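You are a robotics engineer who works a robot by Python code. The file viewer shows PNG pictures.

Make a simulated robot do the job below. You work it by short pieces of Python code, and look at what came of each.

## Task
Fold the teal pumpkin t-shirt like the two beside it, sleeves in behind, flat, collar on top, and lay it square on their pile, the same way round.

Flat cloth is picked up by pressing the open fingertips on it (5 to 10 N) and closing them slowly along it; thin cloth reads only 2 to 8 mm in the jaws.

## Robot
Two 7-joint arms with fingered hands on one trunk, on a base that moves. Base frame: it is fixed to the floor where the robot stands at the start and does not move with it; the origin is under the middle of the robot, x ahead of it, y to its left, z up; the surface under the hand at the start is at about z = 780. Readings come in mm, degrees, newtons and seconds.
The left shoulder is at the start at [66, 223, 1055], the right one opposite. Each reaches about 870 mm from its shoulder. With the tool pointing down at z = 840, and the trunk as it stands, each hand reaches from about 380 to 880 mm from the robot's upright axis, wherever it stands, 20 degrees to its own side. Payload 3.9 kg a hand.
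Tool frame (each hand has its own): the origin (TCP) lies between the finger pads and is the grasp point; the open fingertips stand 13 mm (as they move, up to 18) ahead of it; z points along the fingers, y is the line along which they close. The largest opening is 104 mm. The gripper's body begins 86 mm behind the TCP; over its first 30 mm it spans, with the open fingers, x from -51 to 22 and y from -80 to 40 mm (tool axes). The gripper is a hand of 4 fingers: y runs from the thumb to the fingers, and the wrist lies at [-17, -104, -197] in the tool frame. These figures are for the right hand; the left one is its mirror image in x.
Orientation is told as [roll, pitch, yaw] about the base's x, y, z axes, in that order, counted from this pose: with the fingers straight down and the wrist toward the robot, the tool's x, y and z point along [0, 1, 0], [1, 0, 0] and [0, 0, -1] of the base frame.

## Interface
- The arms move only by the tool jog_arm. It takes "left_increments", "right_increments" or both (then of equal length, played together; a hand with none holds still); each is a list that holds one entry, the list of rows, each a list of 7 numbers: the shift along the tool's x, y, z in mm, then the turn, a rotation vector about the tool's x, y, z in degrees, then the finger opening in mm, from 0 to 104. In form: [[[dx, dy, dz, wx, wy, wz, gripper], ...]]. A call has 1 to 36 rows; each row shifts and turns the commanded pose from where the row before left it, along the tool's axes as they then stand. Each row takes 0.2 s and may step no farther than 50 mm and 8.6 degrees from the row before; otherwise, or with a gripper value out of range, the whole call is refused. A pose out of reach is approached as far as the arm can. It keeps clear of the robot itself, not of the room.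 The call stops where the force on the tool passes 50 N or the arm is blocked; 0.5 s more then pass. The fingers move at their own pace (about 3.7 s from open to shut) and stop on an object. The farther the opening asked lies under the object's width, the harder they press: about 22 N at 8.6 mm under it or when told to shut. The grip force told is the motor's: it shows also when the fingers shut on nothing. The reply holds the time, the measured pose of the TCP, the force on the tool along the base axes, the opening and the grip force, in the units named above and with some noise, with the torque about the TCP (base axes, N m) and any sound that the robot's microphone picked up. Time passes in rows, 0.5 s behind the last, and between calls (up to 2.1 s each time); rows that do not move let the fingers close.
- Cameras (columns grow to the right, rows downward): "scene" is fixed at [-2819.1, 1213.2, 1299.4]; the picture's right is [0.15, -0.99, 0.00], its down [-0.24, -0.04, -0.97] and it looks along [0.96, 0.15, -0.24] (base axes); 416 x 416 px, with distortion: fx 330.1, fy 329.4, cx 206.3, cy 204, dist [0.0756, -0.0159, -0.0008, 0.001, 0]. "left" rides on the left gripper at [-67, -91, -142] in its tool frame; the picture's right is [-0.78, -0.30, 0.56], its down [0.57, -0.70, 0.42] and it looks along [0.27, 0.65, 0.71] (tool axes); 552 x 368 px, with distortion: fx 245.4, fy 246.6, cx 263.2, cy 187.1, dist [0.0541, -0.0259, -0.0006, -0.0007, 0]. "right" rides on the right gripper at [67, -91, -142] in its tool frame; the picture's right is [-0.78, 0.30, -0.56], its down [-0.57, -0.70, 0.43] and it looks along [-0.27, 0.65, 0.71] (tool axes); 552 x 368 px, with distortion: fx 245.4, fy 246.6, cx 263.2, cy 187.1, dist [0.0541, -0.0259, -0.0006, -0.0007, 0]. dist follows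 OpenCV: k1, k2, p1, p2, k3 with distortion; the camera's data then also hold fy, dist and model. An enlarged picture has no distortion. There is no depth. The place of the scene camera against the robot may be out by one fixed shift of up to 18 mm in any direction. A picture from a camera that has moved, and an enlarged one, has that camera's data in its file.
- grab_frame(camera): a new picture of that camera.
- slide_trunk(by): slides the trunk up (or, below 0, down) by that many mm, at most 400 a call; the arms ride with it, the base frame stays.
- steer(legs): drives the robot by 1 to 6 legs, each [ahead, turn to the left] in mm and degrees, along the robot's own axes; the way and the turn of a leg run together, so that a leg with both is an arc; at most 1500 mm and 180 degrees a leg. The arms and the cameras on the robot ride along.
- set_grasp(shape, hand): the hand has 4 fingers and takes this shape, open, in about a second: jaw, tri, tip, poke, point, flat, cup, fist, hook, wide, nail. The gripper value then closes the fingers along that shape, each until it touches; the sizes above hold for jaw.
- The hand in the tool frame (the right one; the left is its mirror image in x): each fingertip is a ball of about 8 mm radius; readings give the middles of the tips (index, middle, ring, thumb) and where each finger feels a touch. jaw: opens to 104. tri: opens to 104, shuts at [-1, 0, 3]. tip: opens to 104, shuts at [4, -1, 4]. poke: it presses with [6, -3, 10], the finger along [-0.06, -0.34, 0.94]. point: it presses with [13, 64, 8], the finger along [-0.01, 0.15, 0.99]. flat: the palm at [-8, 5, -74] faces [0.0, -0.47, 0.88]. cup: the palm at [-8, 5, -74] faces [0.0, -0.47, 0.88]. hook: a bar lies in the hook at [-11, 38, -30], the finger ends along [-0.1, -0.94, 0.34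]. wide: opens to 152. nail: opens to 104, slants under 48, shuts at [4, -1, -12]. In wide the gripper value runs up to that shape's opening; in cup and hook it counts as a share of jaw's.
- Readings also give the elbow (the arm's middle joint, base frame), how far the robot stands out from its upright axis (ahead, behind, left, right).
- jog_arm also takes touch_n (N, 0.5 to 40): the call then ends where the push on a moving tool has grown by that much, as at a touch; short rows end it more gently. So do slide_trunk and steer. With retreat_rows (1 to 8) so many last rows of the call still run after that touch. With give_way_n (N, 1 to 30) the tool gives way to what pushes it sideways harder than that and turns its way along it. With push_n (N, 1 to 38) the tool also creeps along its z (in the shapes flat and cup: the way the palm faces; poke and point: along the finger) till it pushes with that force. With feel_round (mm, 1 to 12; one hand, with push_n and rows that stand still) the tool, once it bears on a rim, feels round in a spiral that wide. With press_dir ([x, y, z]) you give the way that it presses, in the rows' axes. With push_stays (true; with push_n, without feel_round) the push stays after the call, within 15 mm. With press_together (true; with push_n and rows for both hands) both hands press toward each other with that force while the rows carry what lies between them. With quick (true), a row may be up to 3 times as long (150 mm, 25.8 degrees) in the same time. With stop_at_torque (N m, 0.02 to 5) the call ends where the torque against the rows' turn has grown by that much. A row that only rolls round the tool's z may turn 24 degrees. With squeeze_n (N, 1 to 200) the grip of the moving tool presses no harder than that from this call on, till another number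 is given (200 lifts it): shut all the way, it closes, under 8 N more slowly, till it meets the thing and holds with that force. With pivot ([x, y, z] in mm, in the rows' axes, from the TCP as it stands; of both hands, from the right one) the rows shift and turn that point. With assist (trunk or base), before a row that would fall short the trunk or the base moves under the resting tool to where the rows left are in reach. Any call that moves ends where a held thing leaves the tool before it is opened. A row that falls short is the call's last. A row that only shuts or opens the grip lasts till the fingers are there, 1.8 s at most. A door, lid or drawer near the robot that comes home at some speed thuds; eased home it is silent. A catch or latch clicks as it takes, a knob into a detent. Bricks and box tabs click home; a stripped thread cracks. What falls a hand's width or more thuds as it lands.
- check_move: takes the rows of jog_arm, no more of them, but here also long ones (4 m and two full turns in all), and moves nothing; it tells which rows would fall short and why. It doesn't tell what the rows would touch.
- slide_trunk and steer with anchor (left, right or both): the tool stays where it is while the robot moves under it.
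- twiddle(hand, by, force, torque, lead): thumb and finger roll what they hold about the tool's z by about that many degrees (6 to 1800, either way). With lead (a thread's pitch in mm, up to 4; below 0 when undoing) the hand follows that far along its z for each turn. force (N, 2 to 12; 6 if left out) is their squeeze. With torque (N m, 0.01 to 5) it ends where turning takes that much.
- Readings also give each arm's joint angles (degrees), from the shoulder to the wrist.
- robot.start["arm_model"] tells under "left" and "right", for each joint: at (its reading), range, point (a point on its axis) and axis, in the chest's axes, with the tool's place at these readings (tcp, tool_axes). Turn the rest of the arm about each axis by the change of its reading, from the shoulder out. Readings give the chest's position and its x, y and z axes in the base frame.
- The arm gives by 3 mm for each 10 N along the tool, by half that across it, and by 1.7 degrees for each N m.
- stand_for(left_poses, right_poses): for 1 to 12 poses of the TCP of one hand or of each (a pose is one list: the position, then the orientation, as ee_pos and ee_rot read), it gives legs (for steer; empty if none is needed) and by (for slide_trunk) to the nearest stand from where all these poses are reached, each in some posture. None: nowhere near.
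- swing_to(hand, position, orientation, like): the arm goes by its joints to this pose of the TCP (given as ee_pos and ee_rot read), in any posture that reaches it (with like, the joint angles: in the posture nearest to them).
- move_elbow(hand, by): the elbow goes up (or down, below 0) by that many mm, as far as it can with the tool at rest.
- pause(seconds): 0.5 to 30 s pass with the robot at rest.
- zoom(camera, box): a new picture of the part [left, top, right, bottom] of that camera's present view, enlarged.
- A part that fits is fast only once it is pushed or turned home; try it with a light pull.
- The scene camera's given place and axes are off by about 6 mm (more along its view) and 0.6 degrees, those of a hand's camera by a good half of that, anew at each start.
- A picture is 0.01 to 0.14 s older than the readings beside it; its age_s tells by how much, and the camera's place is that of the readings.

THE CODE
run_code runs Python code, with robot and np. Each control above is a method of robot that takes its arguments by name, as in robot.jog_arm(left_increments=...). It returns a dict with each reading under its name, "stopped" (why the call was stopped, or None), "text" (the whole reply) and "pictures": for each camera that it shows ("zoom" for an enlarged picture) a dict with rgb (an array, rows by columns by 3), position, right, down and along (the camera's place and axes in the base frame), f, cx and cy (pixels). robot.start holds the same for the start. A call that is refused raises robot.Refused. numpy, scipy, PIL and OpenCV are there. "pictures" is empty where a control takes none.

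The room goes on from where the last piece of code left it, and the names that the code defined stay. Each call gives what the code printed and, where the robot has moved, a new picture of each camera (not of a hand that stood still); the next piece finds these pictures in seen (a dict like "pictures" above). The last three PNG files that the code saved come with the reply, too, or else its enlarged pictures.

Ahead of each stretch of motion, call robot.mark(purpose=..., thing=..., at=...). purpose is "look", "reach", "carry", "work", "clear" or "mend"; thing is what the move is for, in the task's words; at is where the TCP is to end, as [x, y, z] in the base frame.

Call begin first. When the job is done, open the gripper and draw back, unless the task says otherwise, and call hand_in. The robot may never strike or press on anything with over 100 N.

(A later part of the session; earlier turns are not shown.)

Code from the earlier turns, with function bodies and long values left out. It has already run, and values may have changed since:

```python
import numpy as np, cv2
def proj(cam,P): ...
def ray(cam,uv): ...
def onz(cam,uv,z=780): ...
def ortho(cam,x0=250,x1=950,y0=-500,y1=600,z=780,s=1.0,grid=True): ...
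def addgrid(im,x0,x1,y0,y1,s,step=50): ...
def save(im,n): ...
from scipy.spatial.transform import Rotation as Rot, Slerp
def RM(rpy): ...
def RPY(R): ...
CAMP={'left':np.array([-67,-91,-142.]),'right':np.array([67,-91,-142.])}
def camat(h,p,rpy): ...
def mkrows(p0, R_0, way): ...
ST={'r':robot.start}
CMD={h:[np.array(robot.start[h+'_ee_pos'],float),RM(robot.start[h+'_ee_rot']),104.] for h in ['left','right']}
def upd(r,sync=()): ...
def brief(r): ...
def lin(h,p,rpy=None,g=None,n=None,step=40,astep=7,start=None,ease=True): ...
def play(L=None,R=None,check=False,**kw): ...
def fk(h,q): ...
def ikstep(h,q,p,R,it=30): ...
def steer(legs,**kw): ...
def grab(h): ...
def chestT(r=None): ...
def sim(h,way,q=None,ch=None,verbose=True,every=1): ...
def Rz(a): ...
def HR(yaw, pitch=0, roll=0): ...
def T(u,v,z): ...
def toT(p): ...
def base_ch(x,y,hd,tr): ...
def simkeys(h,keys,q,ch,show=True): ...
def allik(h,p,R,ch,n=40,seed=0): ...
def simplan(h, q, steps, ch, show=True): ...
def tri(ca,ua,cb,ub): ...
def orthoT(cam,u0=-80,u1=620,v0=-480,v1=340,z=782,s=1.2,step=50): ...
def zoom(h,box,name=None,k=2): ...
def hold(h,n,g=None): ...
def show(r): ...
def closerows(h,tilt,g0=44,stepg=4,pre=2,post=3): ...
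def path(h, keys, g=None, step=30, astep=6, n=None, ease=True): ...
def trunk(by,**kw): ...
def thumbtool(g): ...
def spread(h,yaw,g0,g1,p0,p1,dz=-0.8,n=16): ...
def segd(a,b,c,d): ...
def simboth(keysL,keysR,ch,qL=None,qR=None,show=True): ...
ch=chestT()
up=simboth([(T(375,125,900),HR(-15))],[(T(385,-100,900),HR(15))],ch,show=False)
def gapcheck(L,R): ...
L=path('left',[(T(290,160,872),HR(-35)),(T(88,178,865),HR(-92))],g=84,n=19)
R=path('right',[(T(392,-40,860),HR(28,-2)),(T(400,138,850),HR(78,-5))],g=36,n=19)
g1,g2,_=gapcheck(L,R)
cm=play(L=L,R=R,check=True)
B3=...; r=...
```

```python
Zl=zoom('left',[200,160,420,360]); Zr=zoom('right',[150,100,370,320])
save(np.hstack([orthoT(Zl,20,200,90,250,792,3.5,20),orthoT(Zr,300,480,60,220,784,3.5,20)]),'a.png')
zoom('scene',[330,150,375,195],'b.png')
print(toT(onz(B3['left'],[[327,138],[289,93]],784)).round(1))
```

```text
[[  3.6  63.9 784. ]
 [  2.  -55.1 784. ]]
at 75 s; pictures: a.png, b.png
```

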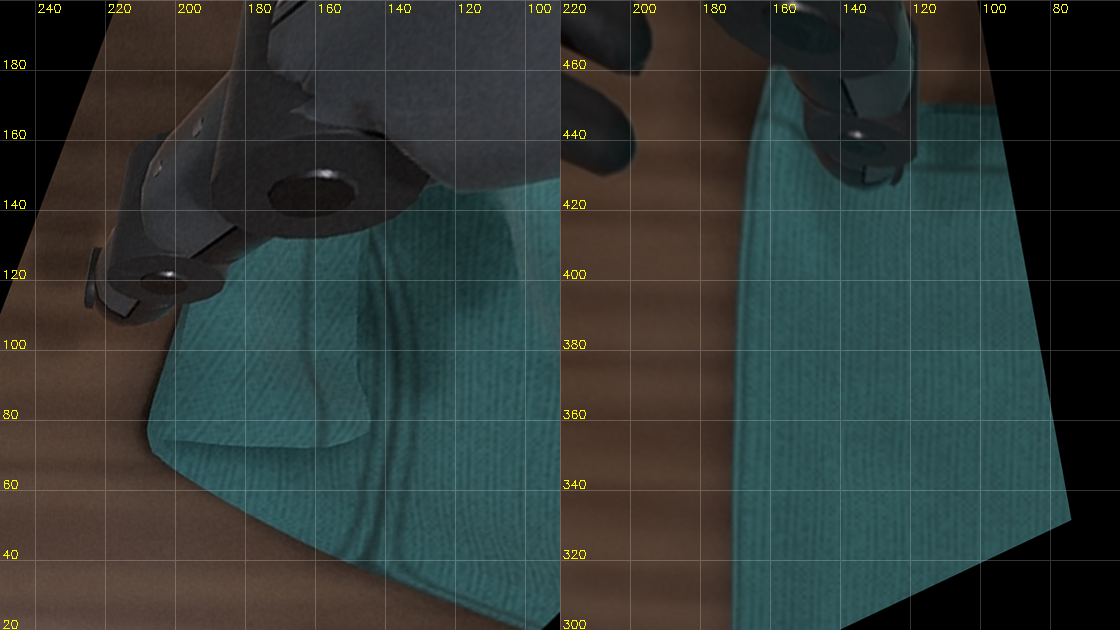

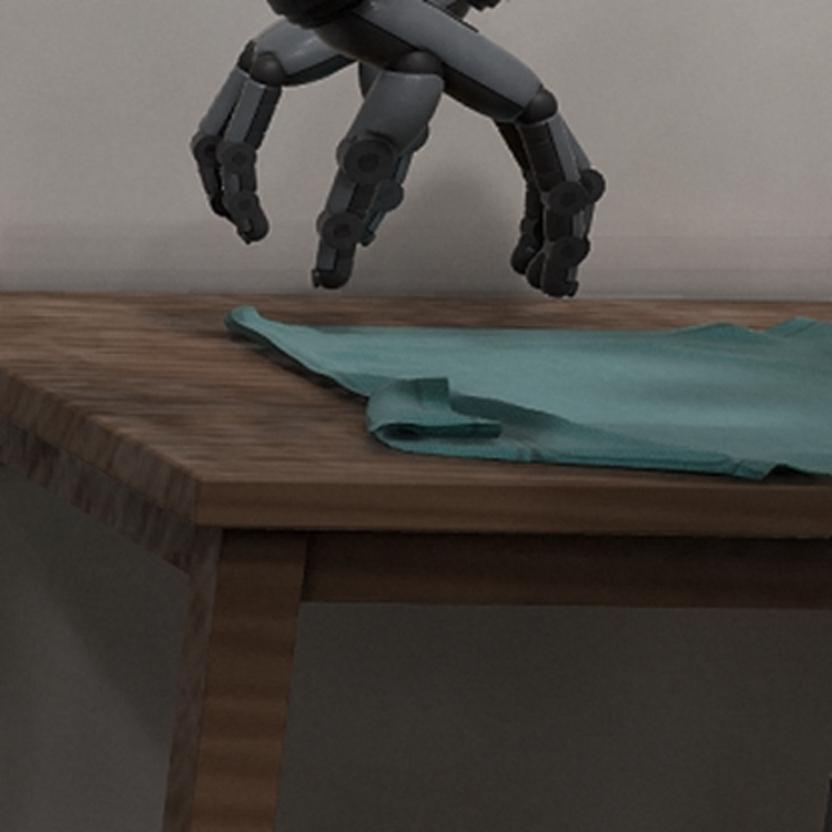

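```python
def anchored_close(h,g0,anchor,shift,tilt=0,stepg=4,post=3,pre=1):
    # close while the arm follows, so that one side (thumb or fingers) stays put; shift = total travel of the TCP
    p,R,_=CMD[h]; R2=R@Rot.from_euler('x',tilt,degrees=True).as_matrix()
    y=R[:,1].copy(); y[2]=0; y/=np.linalg.norm(y); sg=-1 if anchor=='thumb' else 1
    gs=list(np.arange(g0-stepg,11.9,-stepg))+[0]
    out=[(p.copy(),R2,float(g0))]*pre
    for g in gs: out.append((p+sg*y*shift*(g0-max(g,4))/(g0-4),R2,float(g)))
    return out+[out[-1]]*post
robot.mark(purpose='reach',thing='left sleeve and left hem corner of the teal t-shirt',at=T(94,174,800).round().tolist())
RL=HR(-97)@Rot.from_euler('x',-3.5,degrees=True).as_matrix()
RR=HR(85)@Rot.from_euler('x',-1,degrees=True).as_matrix()
L=lin('left',T(94,174,801),RL,g=72,n=6); R=lin('right',T(409,140,803),RR,g=36,n=6)
gapcheck(L,R); r=play(L=L,R=R)
robot.mark(purpose='work',thing='pinch the left hem corner of the teal t-shirt',at=T(409,122,795).round().tolist())
r=play(R=hold('right',7),push_n=6); print(r['right_wrist_torque'])
if r['right_contact_force'][2]>3:
    r=play(R=anchored_close('right',36,'thumb',19),push_n=6); CMD['right'][2]=0
show(r)
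zoom('left',[200,140,420,360],'a.png');zoom('right',[170,150,330,320],'b.png');zoom('scene',[330,150,375,195],'c.png')
```

```text
left err 0 q [ 13.  71. -46. 132.  86. -50. -52.] elb [  38.  715. 1101.] ymin 715 zmin 1101
right err 16 q [ 74.  -7. -50.  13.  93. -58. -70.] elb [ 289.  143. 1130.] ymin 45 zmin 1082
arm gap 177  door gap 287
t 76.5 stopped None
  left [270.8, 381.9, 810.2] [-0.2, -2.9, -90.8] F [-0.1, -0.1, 0.1] open 73.3 grip 0.0 elb [36.0, 717.1, 1106.8]
  right [588.4, 376.2, 814.4] [-1.1, -0.6, 88.3] F [-0.4, -0.5, 0.0] open 35.6 grip 0.0 elb [295.9, 127.0, 1123.8]
t 77.2 stopped None
  left [270.8, 382.1, 810.3] [-0.2, -2.9, -90.8] F [-0.1, -0.3, 0.1] open 73.3 grip 0.0 elb [36.0, 717.1, 1106.8]
  right [586.6, 375.7, 810.2] [-1.1, -0.6, 88.2] F [0.0, 0.1, 0.3] open 35.6 grip 0.1 elb [295.1, 126.1, 1122.1]
[-0.03, 0.0, 0.0]
left T [ 92.3 174.3 810.3] cmd [ 94. 174. 801.] [('left_fingertips', [[-10.7, 43.3, 4.1], [10.8, 43.6, 2.9], [32.8, 44.0, 0.4], [0.2, -44.4, 3.8]])] [12.5, 72.5, -44.8, 133.7, 85.0, -50.3, -49.5]
right T [406.2 138.8 810.2] cmd [406.2 138.8 810.2] [('right_fingertips', [[9.1, 25.2, 3.1], [-10.2, 24.8, 4.0], [-32.0, 25.4, 0.1], [0.5, -27.3, 3.8]])] [72.1, -3.4, -49.6, 20.6, 88.2, -56.5, -63.2]
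at 77 s; pictures: scene, right, left, a.png, b.png, c.png
```

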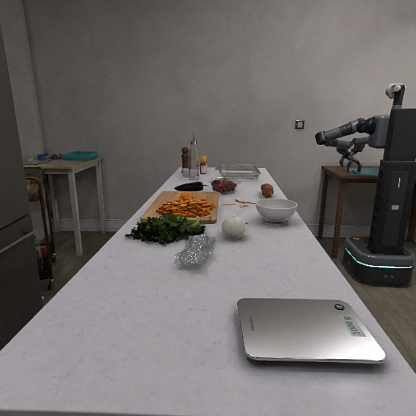

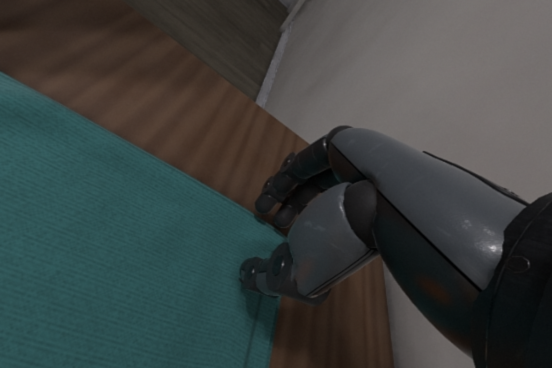

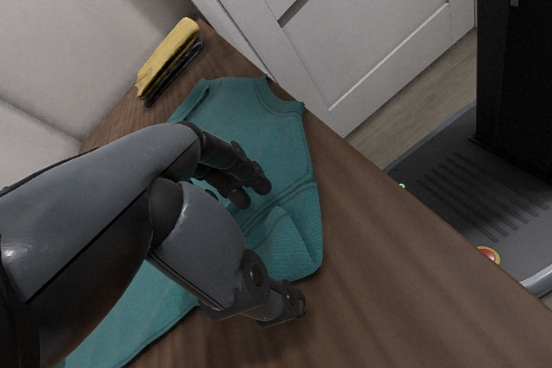

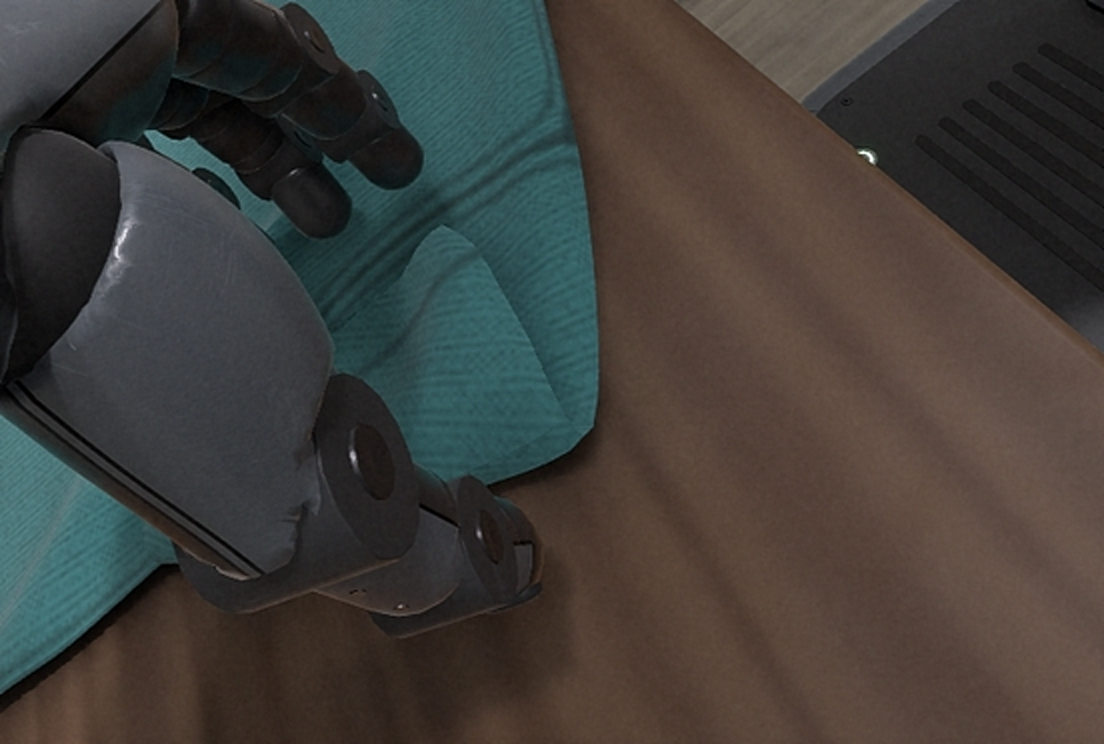

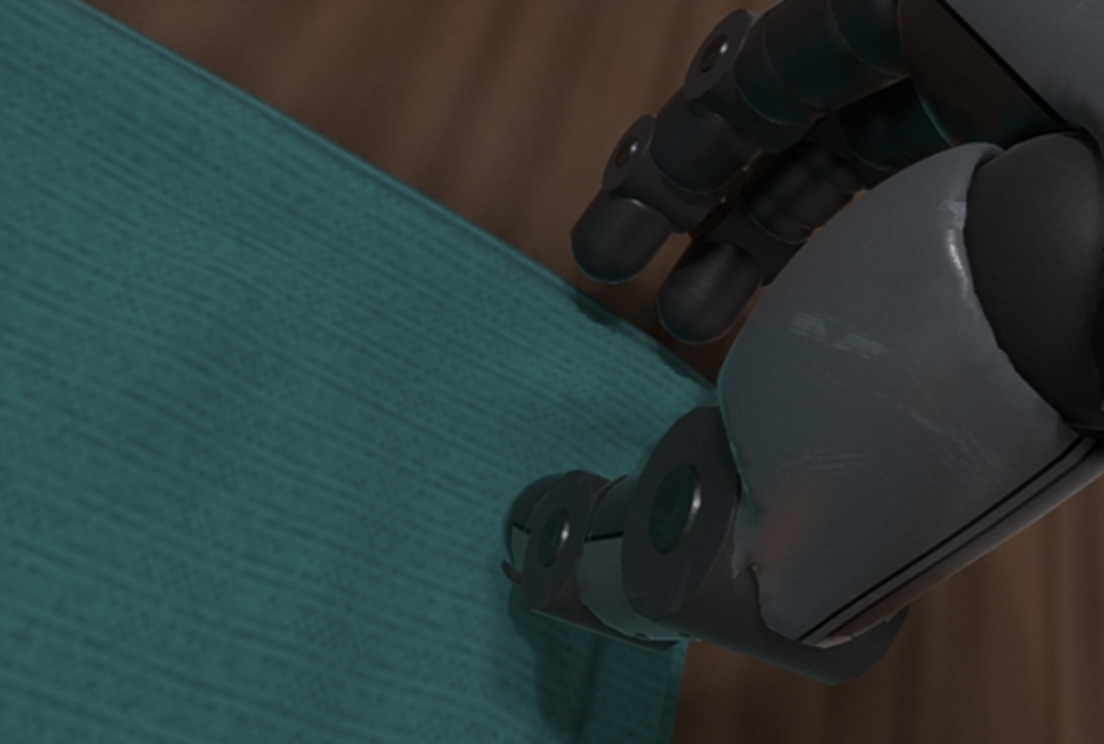

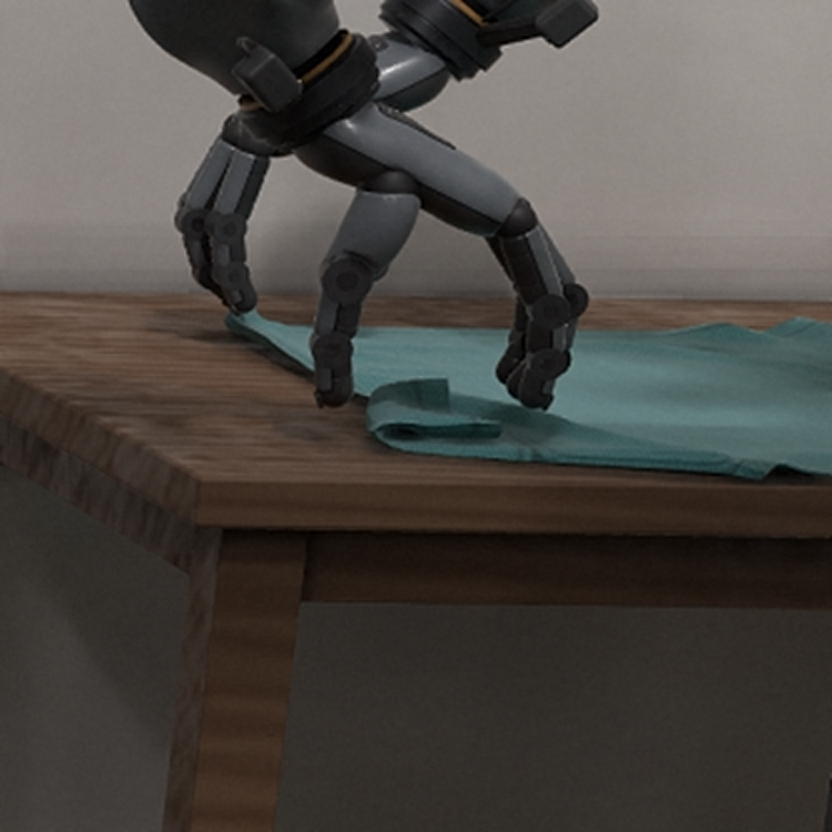

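```python
_play0=play
def play(L=None,R=None,check=False,**kw):
    r=_play0(L=L,R=R,check=check,**kw)
    if check: return r
    for l in r['text'].split('\n'):
        if 'short' in l or 'reach' in l or 'sound' in l or 'left the' in l or 'leant' in l: print('!!',l)
    for h in CMD:
        if np.linalg.norm(np.array(r[h+'_ee_pos'])-CMD[h][0])>6: print('resync',h); upd(r,[h])
    return r
robot.mark(purpose='reach',thing='left sleeve and left hem corner of the teal t-shirt',at=T(92,174,801).round().tolist())
r=trunk(-9)
RR=HR(78,-6)@Rot.from_euler('x',-1.5,degrees=True).as_matrix()
R=lin('right',T(404,139,801),RR,g=36,n=3)
gapcheck(hold('left',1),R+[(T(404,139,793),RR,36)])
r=play(R=R)
robot.mark(purpose='work',thing='pinch the left hem corner of the teal t-shirt',at=T(404,122,795).round().tolist())
r=play(R=hold('right',7),push_n=6); print(r['right_wrist_torque'])
if r['right_contact_force'][2]>3:
    r=play(R=anchored_close('right',36,'thumb',19),push_n=6); CMD['right'][2]=0
show(r)
zoom('left',[200,140,420,360],'a.png');zoom('right',[170,150,330,320],'b.png');zoom('scene',[330,150,375,195],'c.png')
```

```text
t 78.1 stopped None
  left [271.1, 381.8, 801.9] [-0.1, -2.9, -90.8] F [0.0, 0.0, 0.0] open 73.3 grip 0.0 elb [37.0, 717.0, 1099.1]
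  right [586.0, 376.0, 802.0] [-1.1, -0.6, 88.3] F [0.1, 0.0, 0.5] open 35.6 grip 0.0 elb [296.0, 124.2, 1114.0]
left err 0 q [ 13.  73. -45. 134.  85. -50. -49.] elb [  37.  717. 1099.] ymin 717 zmin 1099
right err 0 q [ 62.  10. -61.  50.  81. -46. -43.] elb [ 300.   51. 1074.] ymin 47 zmin 1074
arm gap 171  door gap 285
t 79.0 stopped None
  left [271.3, 381.7, 801.6] [-0.2, -2.9, -90.8] F [0.0, -0.2, 0.2] open 73.3 grip 0.1 elb [37.0, 717.0, 1099.1]
  right [585.4, 375.4, 800.9] [-5.9, -2.8, 83.6] F [-0.4, 0.2, -0.1] open 35.6 grip 0.1 elb [301.8, 46.9, 1074.0]
t 80.9 stopped None
  left [270.6, 381.5, 801.9] [-0.1, -2.9, -90.8] F [0.0, -0.1, 0.3] open 73.3 grip 0.1 elb [37.0, 717.0, 1099.1]
  right [585.8, 376.5, 797.3] [-5.9, -2.6, 83.5] F [-0.9, -1.1, 7.0] open 36.0 grip 0.0 elb [301.1, 53.1, 1073.9]
[-0.19, 0.04, -0.02]
t 83.6 stopped None
  left [270.6, 381.8, 801.9] [-0.1, -2.9, -90.8] F [0.1, -0.2, 0.1] open 73.3 grip 0.0 elb [37.0, 717.0, 1099.1]
  right [583.8, 359.4, 794.3] [-5.9, -3.3, 83.6] F [-0.2, 2.0, 7.3] open 9.9 grip 21.9 elb [299.9, 31.1, 1067.3]
left T [ 92.1 174.  801.9] cmd [ 92.6 174.  801.9] [('left_fingertips', [[-10.7, 43.3, 4.1], [10.8, 43.6, 2.9], [32.8, 44.0, 0.4], [0.2, -44.4, 3.8]])] [12.8, 72.6, -45.2, 133.6, 85.0, -50.0, -49.5]
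right T [401.9 122.8 794.3] cmd [401.9 122.8 794.3] [('right_fingertips', [[7.9, 14.2, 4.1], [-11.2, 12.3, 3.1], [-30.2, 9.5, 0.4], [1.1, -1.3, -1.1]]), ('right_touch', [[12.0, 13.9, 11.9], None, None, None])] [59.6, 13.1, -59.1, 54.8, 79.4, -46.6, -42.8]
at 84 s; pictures: scene, right, left, a.png, b.png, c.png
```

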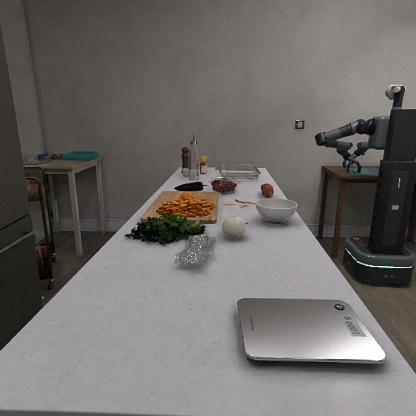

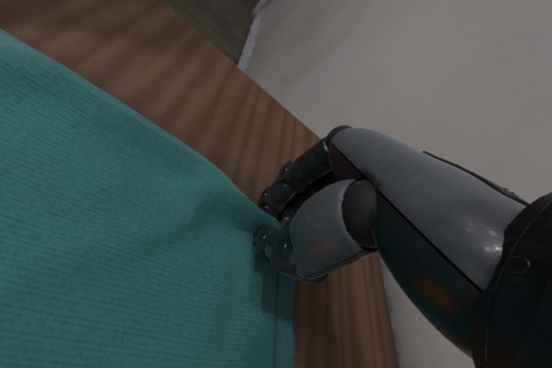

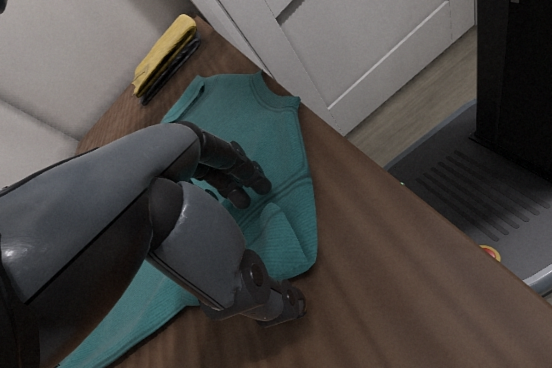

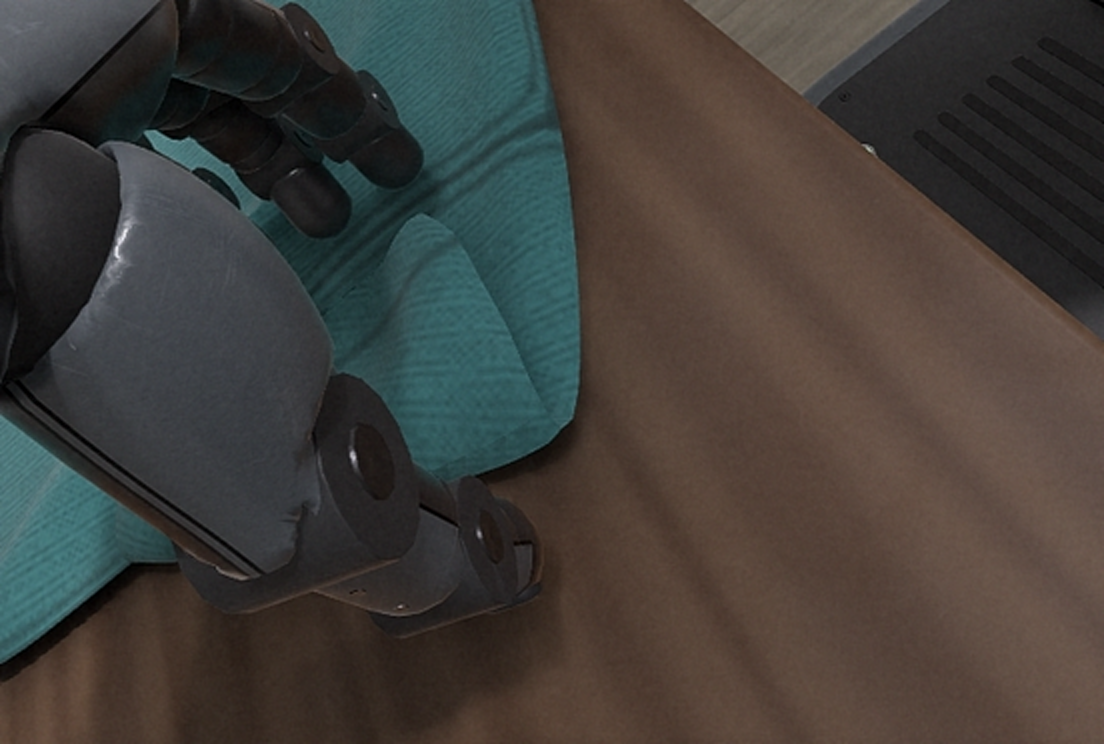

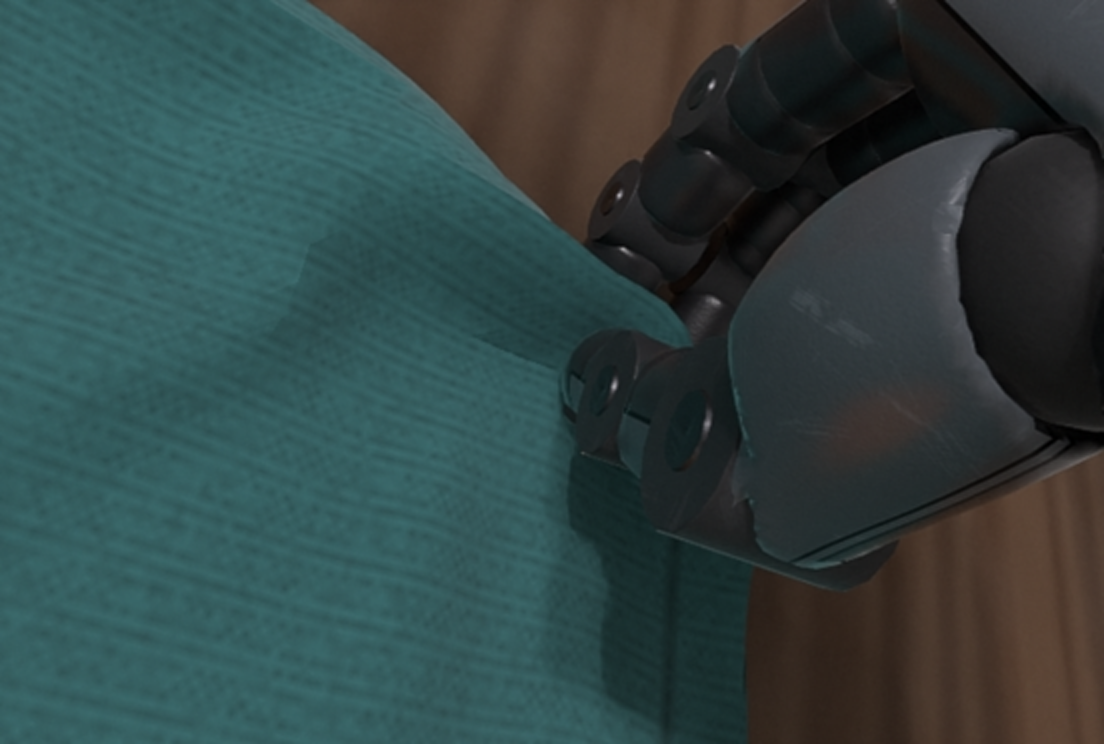

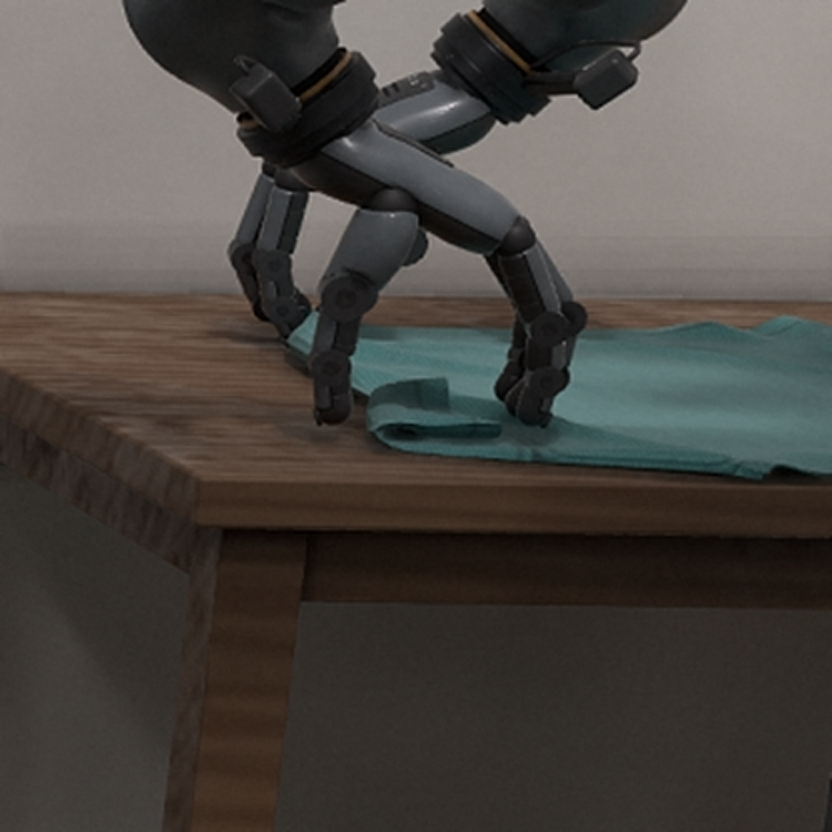

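```python
robot.mark(purpose='work',thing='pinch the left sleeve end of the teal t-shirt',at=T(97,198,799).round().tolist())
p,Rm,_=CMD['left']; y=Rm[:,1].copy(); y[2]=0; y/=np.linalg.norm(y)
pL0=p.copy(); pL0[2]=799; yL=y; RL=Rm
L=[(pL0,Rm,72.)]+[(pL0-y*(72-g)*0.28,Rm,float(g)) for g in range(67,31,-5)]
r=play(L=L); show(r)
zoom('left',[200,150,360,330],'a.png');zoom('scene',[335,155,370,190],'c.png')
```

```text
t 85.9 stopped None
  left [270.5, 392.8, 799.2] [-0.1, -2.9, -90.8] F [-0.2, -0.3, 0.1] open 28.4 grip 5.8 elb [32.9, 719.9, 1105.0]
  right [583.9, 359.6, 795.4] [-5.9, -3.4, 83.7] F [-0.2, 2.0, 8.5] open 5.9 grip 22.4 elb [299.9, 31.1, 1067.3]
left T [ 93.  185.  799.2] cmd [ 93.8 185.1 799. ] [('left_fingertips', [[-7.6, 19.1, 3.2], [10.6, 23.0, 4.6], [32.0, 20.0, 1.0], [-1.3, -15.8, 1.3]])] [12.0, 73.9, -44.3, 132.9, 87.3, -49.6, -52.0]
right T [402.  123.  795.4] cmd [401.9 122.8 794.3] [('right_fingertips', [[8.3, 13.1, 3.6], [-10.8, 10.6, 3.4], [-30.1, 6.0, -0.5], [2.3, -1.9, -0.1]]), ('right_touch', [[11.6, 13.8, 13.1], None, None, None])] [59.6, 13.2, -59.1, 54.9, 79.5, -46.6, -42.8]
at 86 s; pictures: scene, right, left, a.png, c.png
```

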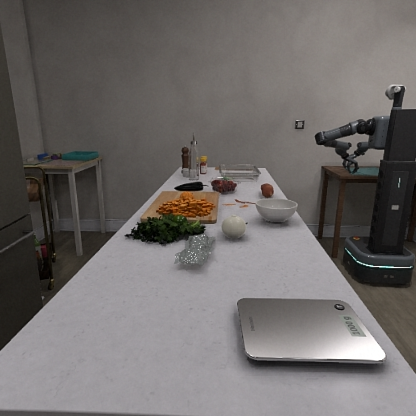

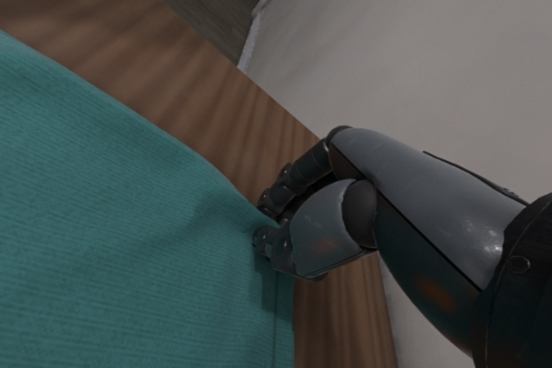

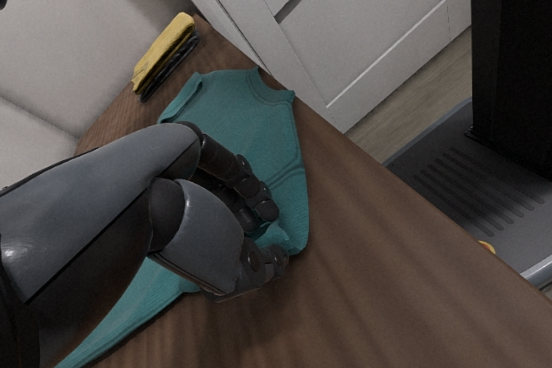

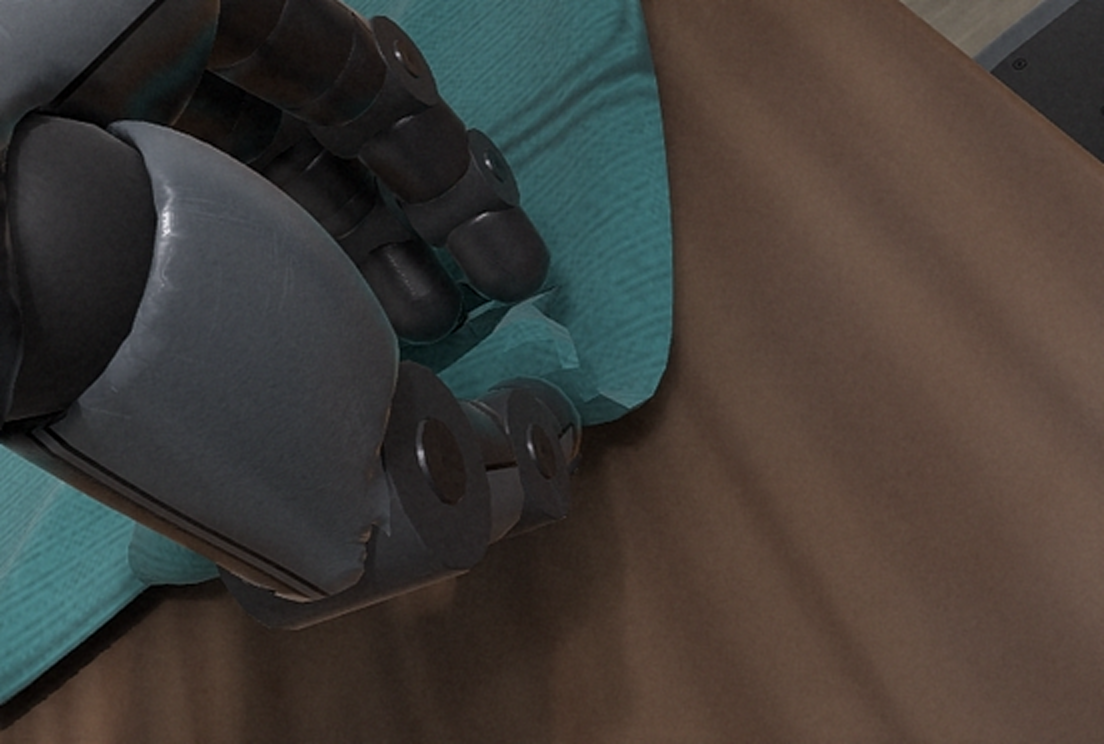

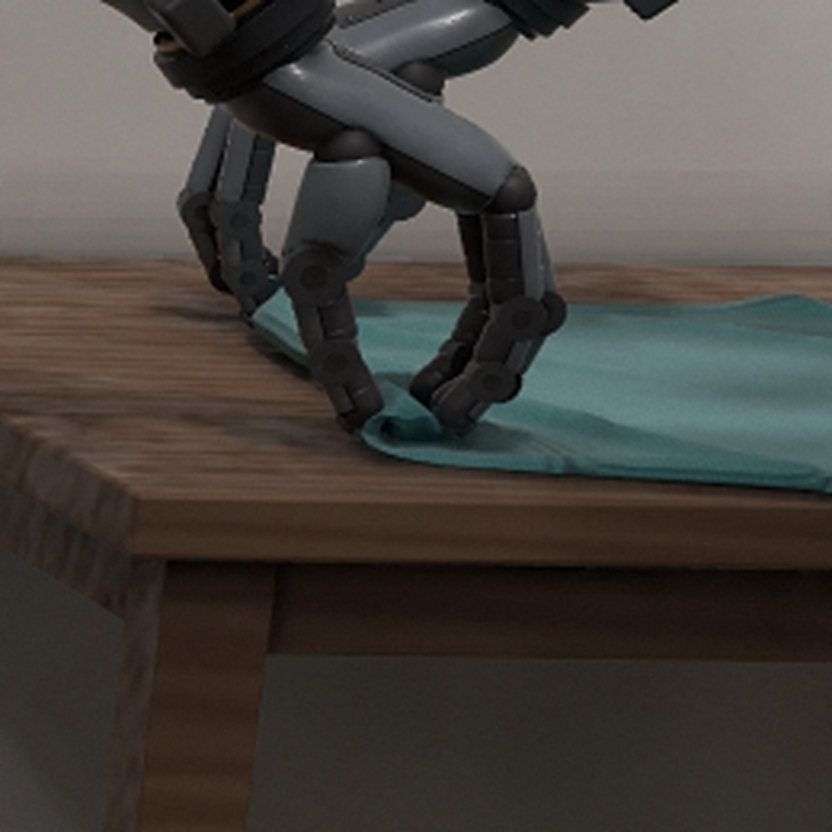

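```python
p=CMD['left'][0].copy()
L=[(p-yL*2.5,RL,26.),(p-yL*5,RL,20.),(p-yL*7.5,RL,14.),(p-yL*9,RL,0.),(p-yL*9,RL,0.),(p-yL*9,RL,0.)]
r=play(L=L); show(r)
if r['left_opening']>3:
    robot.mark(purpose='work',thing='fold the left side and sleeve of the teal t-shirt in',at=T(110,-27,812).round().tolist())
    L=path('left',[(T(96,180,830),HR(-94)),(T(100,140,858),HR(-88))],g=0,n=6)
    R=path('right',[(T(402,120,806),HR(80,-5,4)),(T(402,114,818),HR(82,-5,12))],g=0,n=6)
    gapcheck(L,R); r=play(L=L,R=R); show(r)
zoom('left',[180,120,400,360],'a.png');zoom('right',[130,110,350,340],'b.png');zoom('scene',[330,145,380,195],'c.png')
```

```text
t 88.0 stopped None
  left [270.6, 401.5, 799.5] [-0.1, -2.9, -90.8] F [0.1, -0.5, -0.1] open 10.2 grip 21.8 elb [29.9, 721.9, 1109.9]
  right [583.9, 359.4, 795.4] [-5.9, -3.4, 83.7] F [-0.5, 1.9, 8.6] open 5.0 grip 21.9 elb [299.9, 31.1, 1067.3]
left T [ 93.9 193.7 799.5] cmd [ 94.7 194.1 799. ] [('left_fingertips', [[-7.4, 11.8, 3.0], [11.4, 12.4, 3.5], [29.0, 9.8, 1.0], [-1.4, -2.1, -0.7]])] [11.4, 75.0, -43.3, 132.5, 89.3, -49.5, -53.9]
right T [402.  122.8 795.4] cmd [401.9 122.8 794.3] [('right_fingertips', [[8.3, 13.1, 3.6], [-11.1, 10.1, 3.8], [-29.7, 5.3, 0.0], [2.3, -1.9, -0.1]]), ('right_touch', [[11.7, 13.1, 13.8], None, None, None])] [59.6, 13.2, -59.1, 54.9, 79.5, -46.6, -42.8]
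left err 0 q [ 17.  72. -44. 142.  74. -53. -26.] elb [  52.  715. 1101.] ymin 715 zmin 1101
right err 0 q [ 57.  16. -51.  56.  91. -50. -57.] elb [ 298.   12. 1063.] ymin 12 zmin 1063
arm gap 176  door gap 269
t 89.7 stopped None
  left [282.0, 348.7, 857.6] [-0.3, 0.0, -83.0] F [0.1, -0.2, -0.1] open 6.3 grip 22.3 elb [53.0, 715.0, 1099.9]
  right [584.7, 348.0, 813.6] [-3.5, -12.1, 87.3] F [-0.1, -0.2, -0.3] open 5.0 grip 22.0 elb [298.0, 10.9, 1060.2]
left T [100.4 140.  857.6] cmd [100. 140. 858.] [('left_fingertips', [[-7.9, 12.4, 3.8], [11.0, 10.9, 3.5], [30.1, 5.8, -0.1], [0.1, -2.0, 0.0]])] [17.2, 71.6, -44.2, 141.6, 74.3, -53.6, -26.2]
right T [401.7 111.4 813.6] cmd [402. 114. 818.] [('right_fingertips', [[8.3, 13.1, 3.6], [-11.1, 10.1, 3.8], [-29.7, 5.3, 0.0], [0.4, -1.9, -0.1]])] [56.7, 16.0, -50.9, 56.0, 89.8, -50.0, -56.4]
at 90 s; pictures: scene, right, left, a.png, b.png, c.png
```

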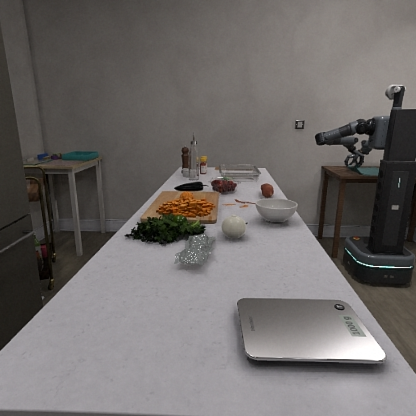

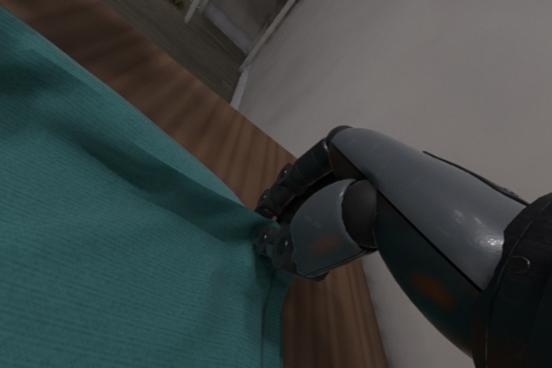

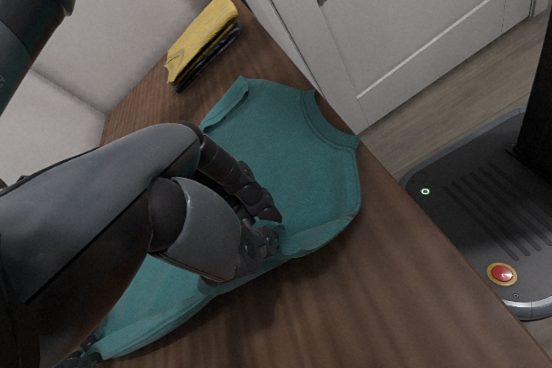

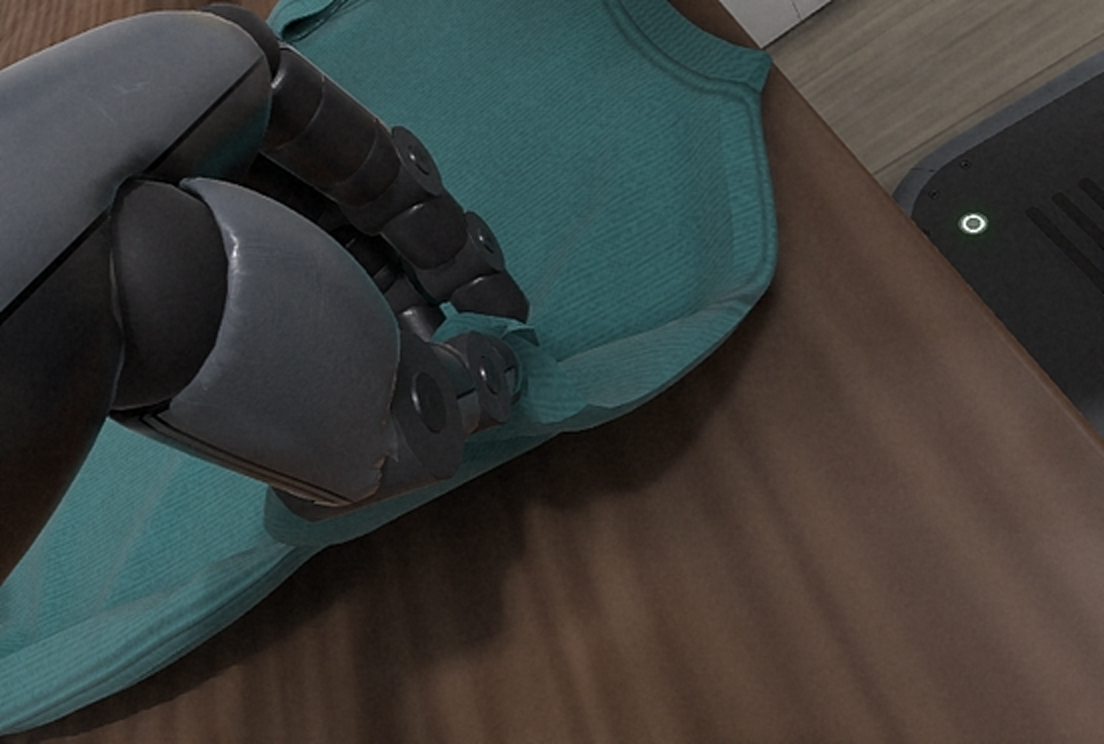

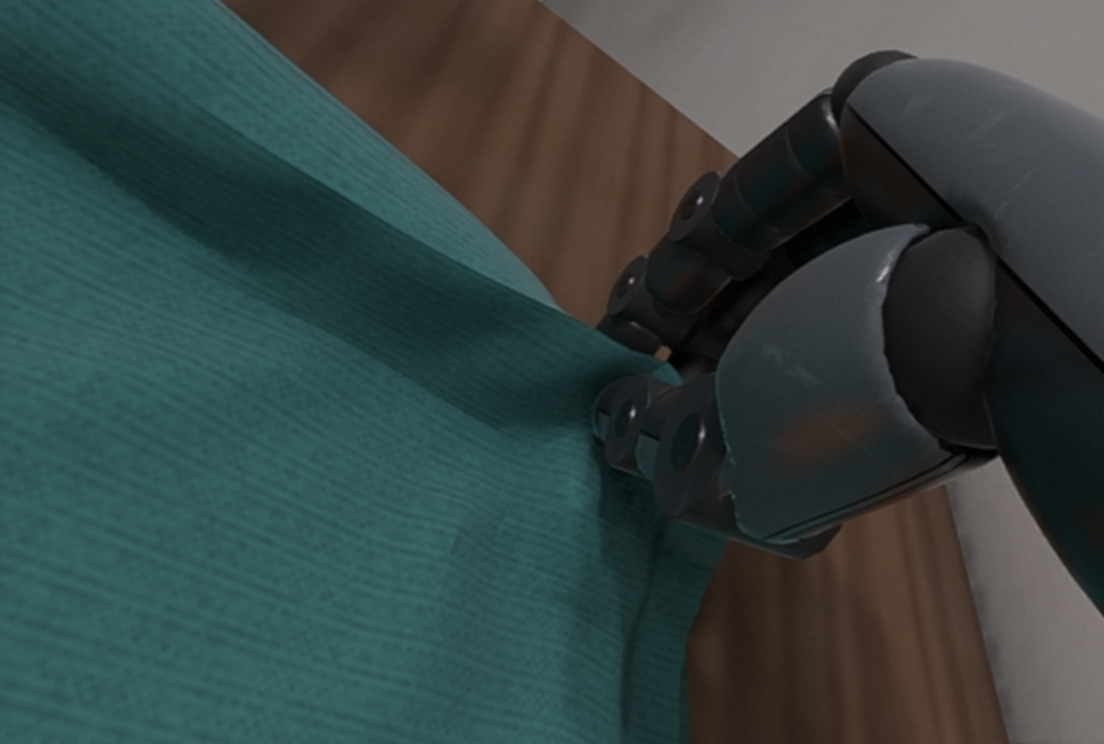

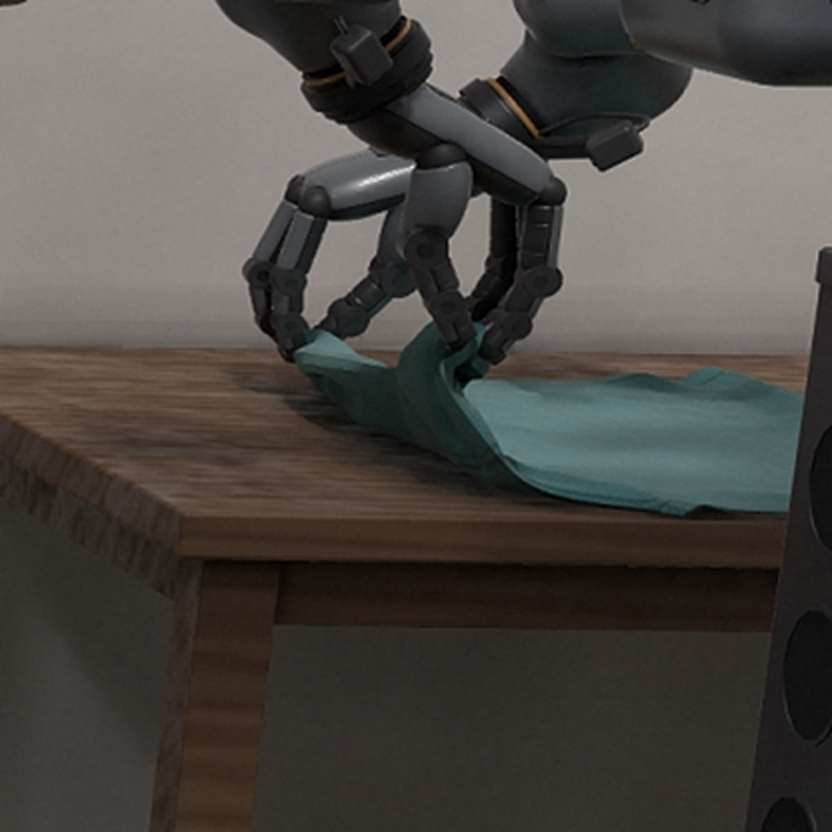

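```python
L=path('left',[(T(105,70,868),HR(-80)),(T(110,15,850),HR(-71)),(T(113,-18,820),HR(-66))],g=0,n=10)
R=path('right',[(T(402,98,826),HR(83,-4,25)),(T(402,82,824),HR(84,-3,37)),(T(402,69,815),HR(85,-3,45))],g=0,n=10)
g1,g2,_=gapcheck(L,R); cm=play(L=L,R=R,check=True)
if g1>0 and 'every row is in reach' in cm['text']:
    r=play(L=L,R=R); show(r)
B4={h:grab(h) for h in ['left','right']}
save(np.hstack([orthoT(B4['left'],-60,500,-280,280,788,1.1),orthoT(B4['right'],-60,500,-280,280,788,1.1)]),'b.png')
zoom('right',[130,110,350,340],'a.png');zoom('scene',[330,145,380,195],'c.png')
```

```text
left err 0 q [ 22.  36. -64. 128.  26. -64.  15.] elb [107. 597. 973.] ymin 597 zmin 973
right err 10 q [ 53.   4.   6.  28.  89. -77. -99.] elb [ 285.   42. 1044.] ymin -1 zmin 1044
arm gap 83  door gap 258
right hand would fall short: row 9, 10 (row 9: the arm is stretched; short by 4.0 mm and 2.0 degrees; the last pose is in reach with the trunk moved by -150.0 mm; with assist the robot looks for a place from which the rows are in reach)
left fingertips at the last pose, as now bent (base frame): [[307.0, 178.0, 817.0], [323.0, 188.0, 817.0], [338.0, 202.0, 820.0], [307.0, 194.0, 820.0]]
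right fingertips at the last pose, as now bent (base frame): [[581.0, 316.0, 818.0], [600.0, 314.0, 816.0], [619.0, 307.0, 814.0], [589.0, 302.0, 810.0]]
at 90 s; pictures: scene, b.png, a.png, c.png
```

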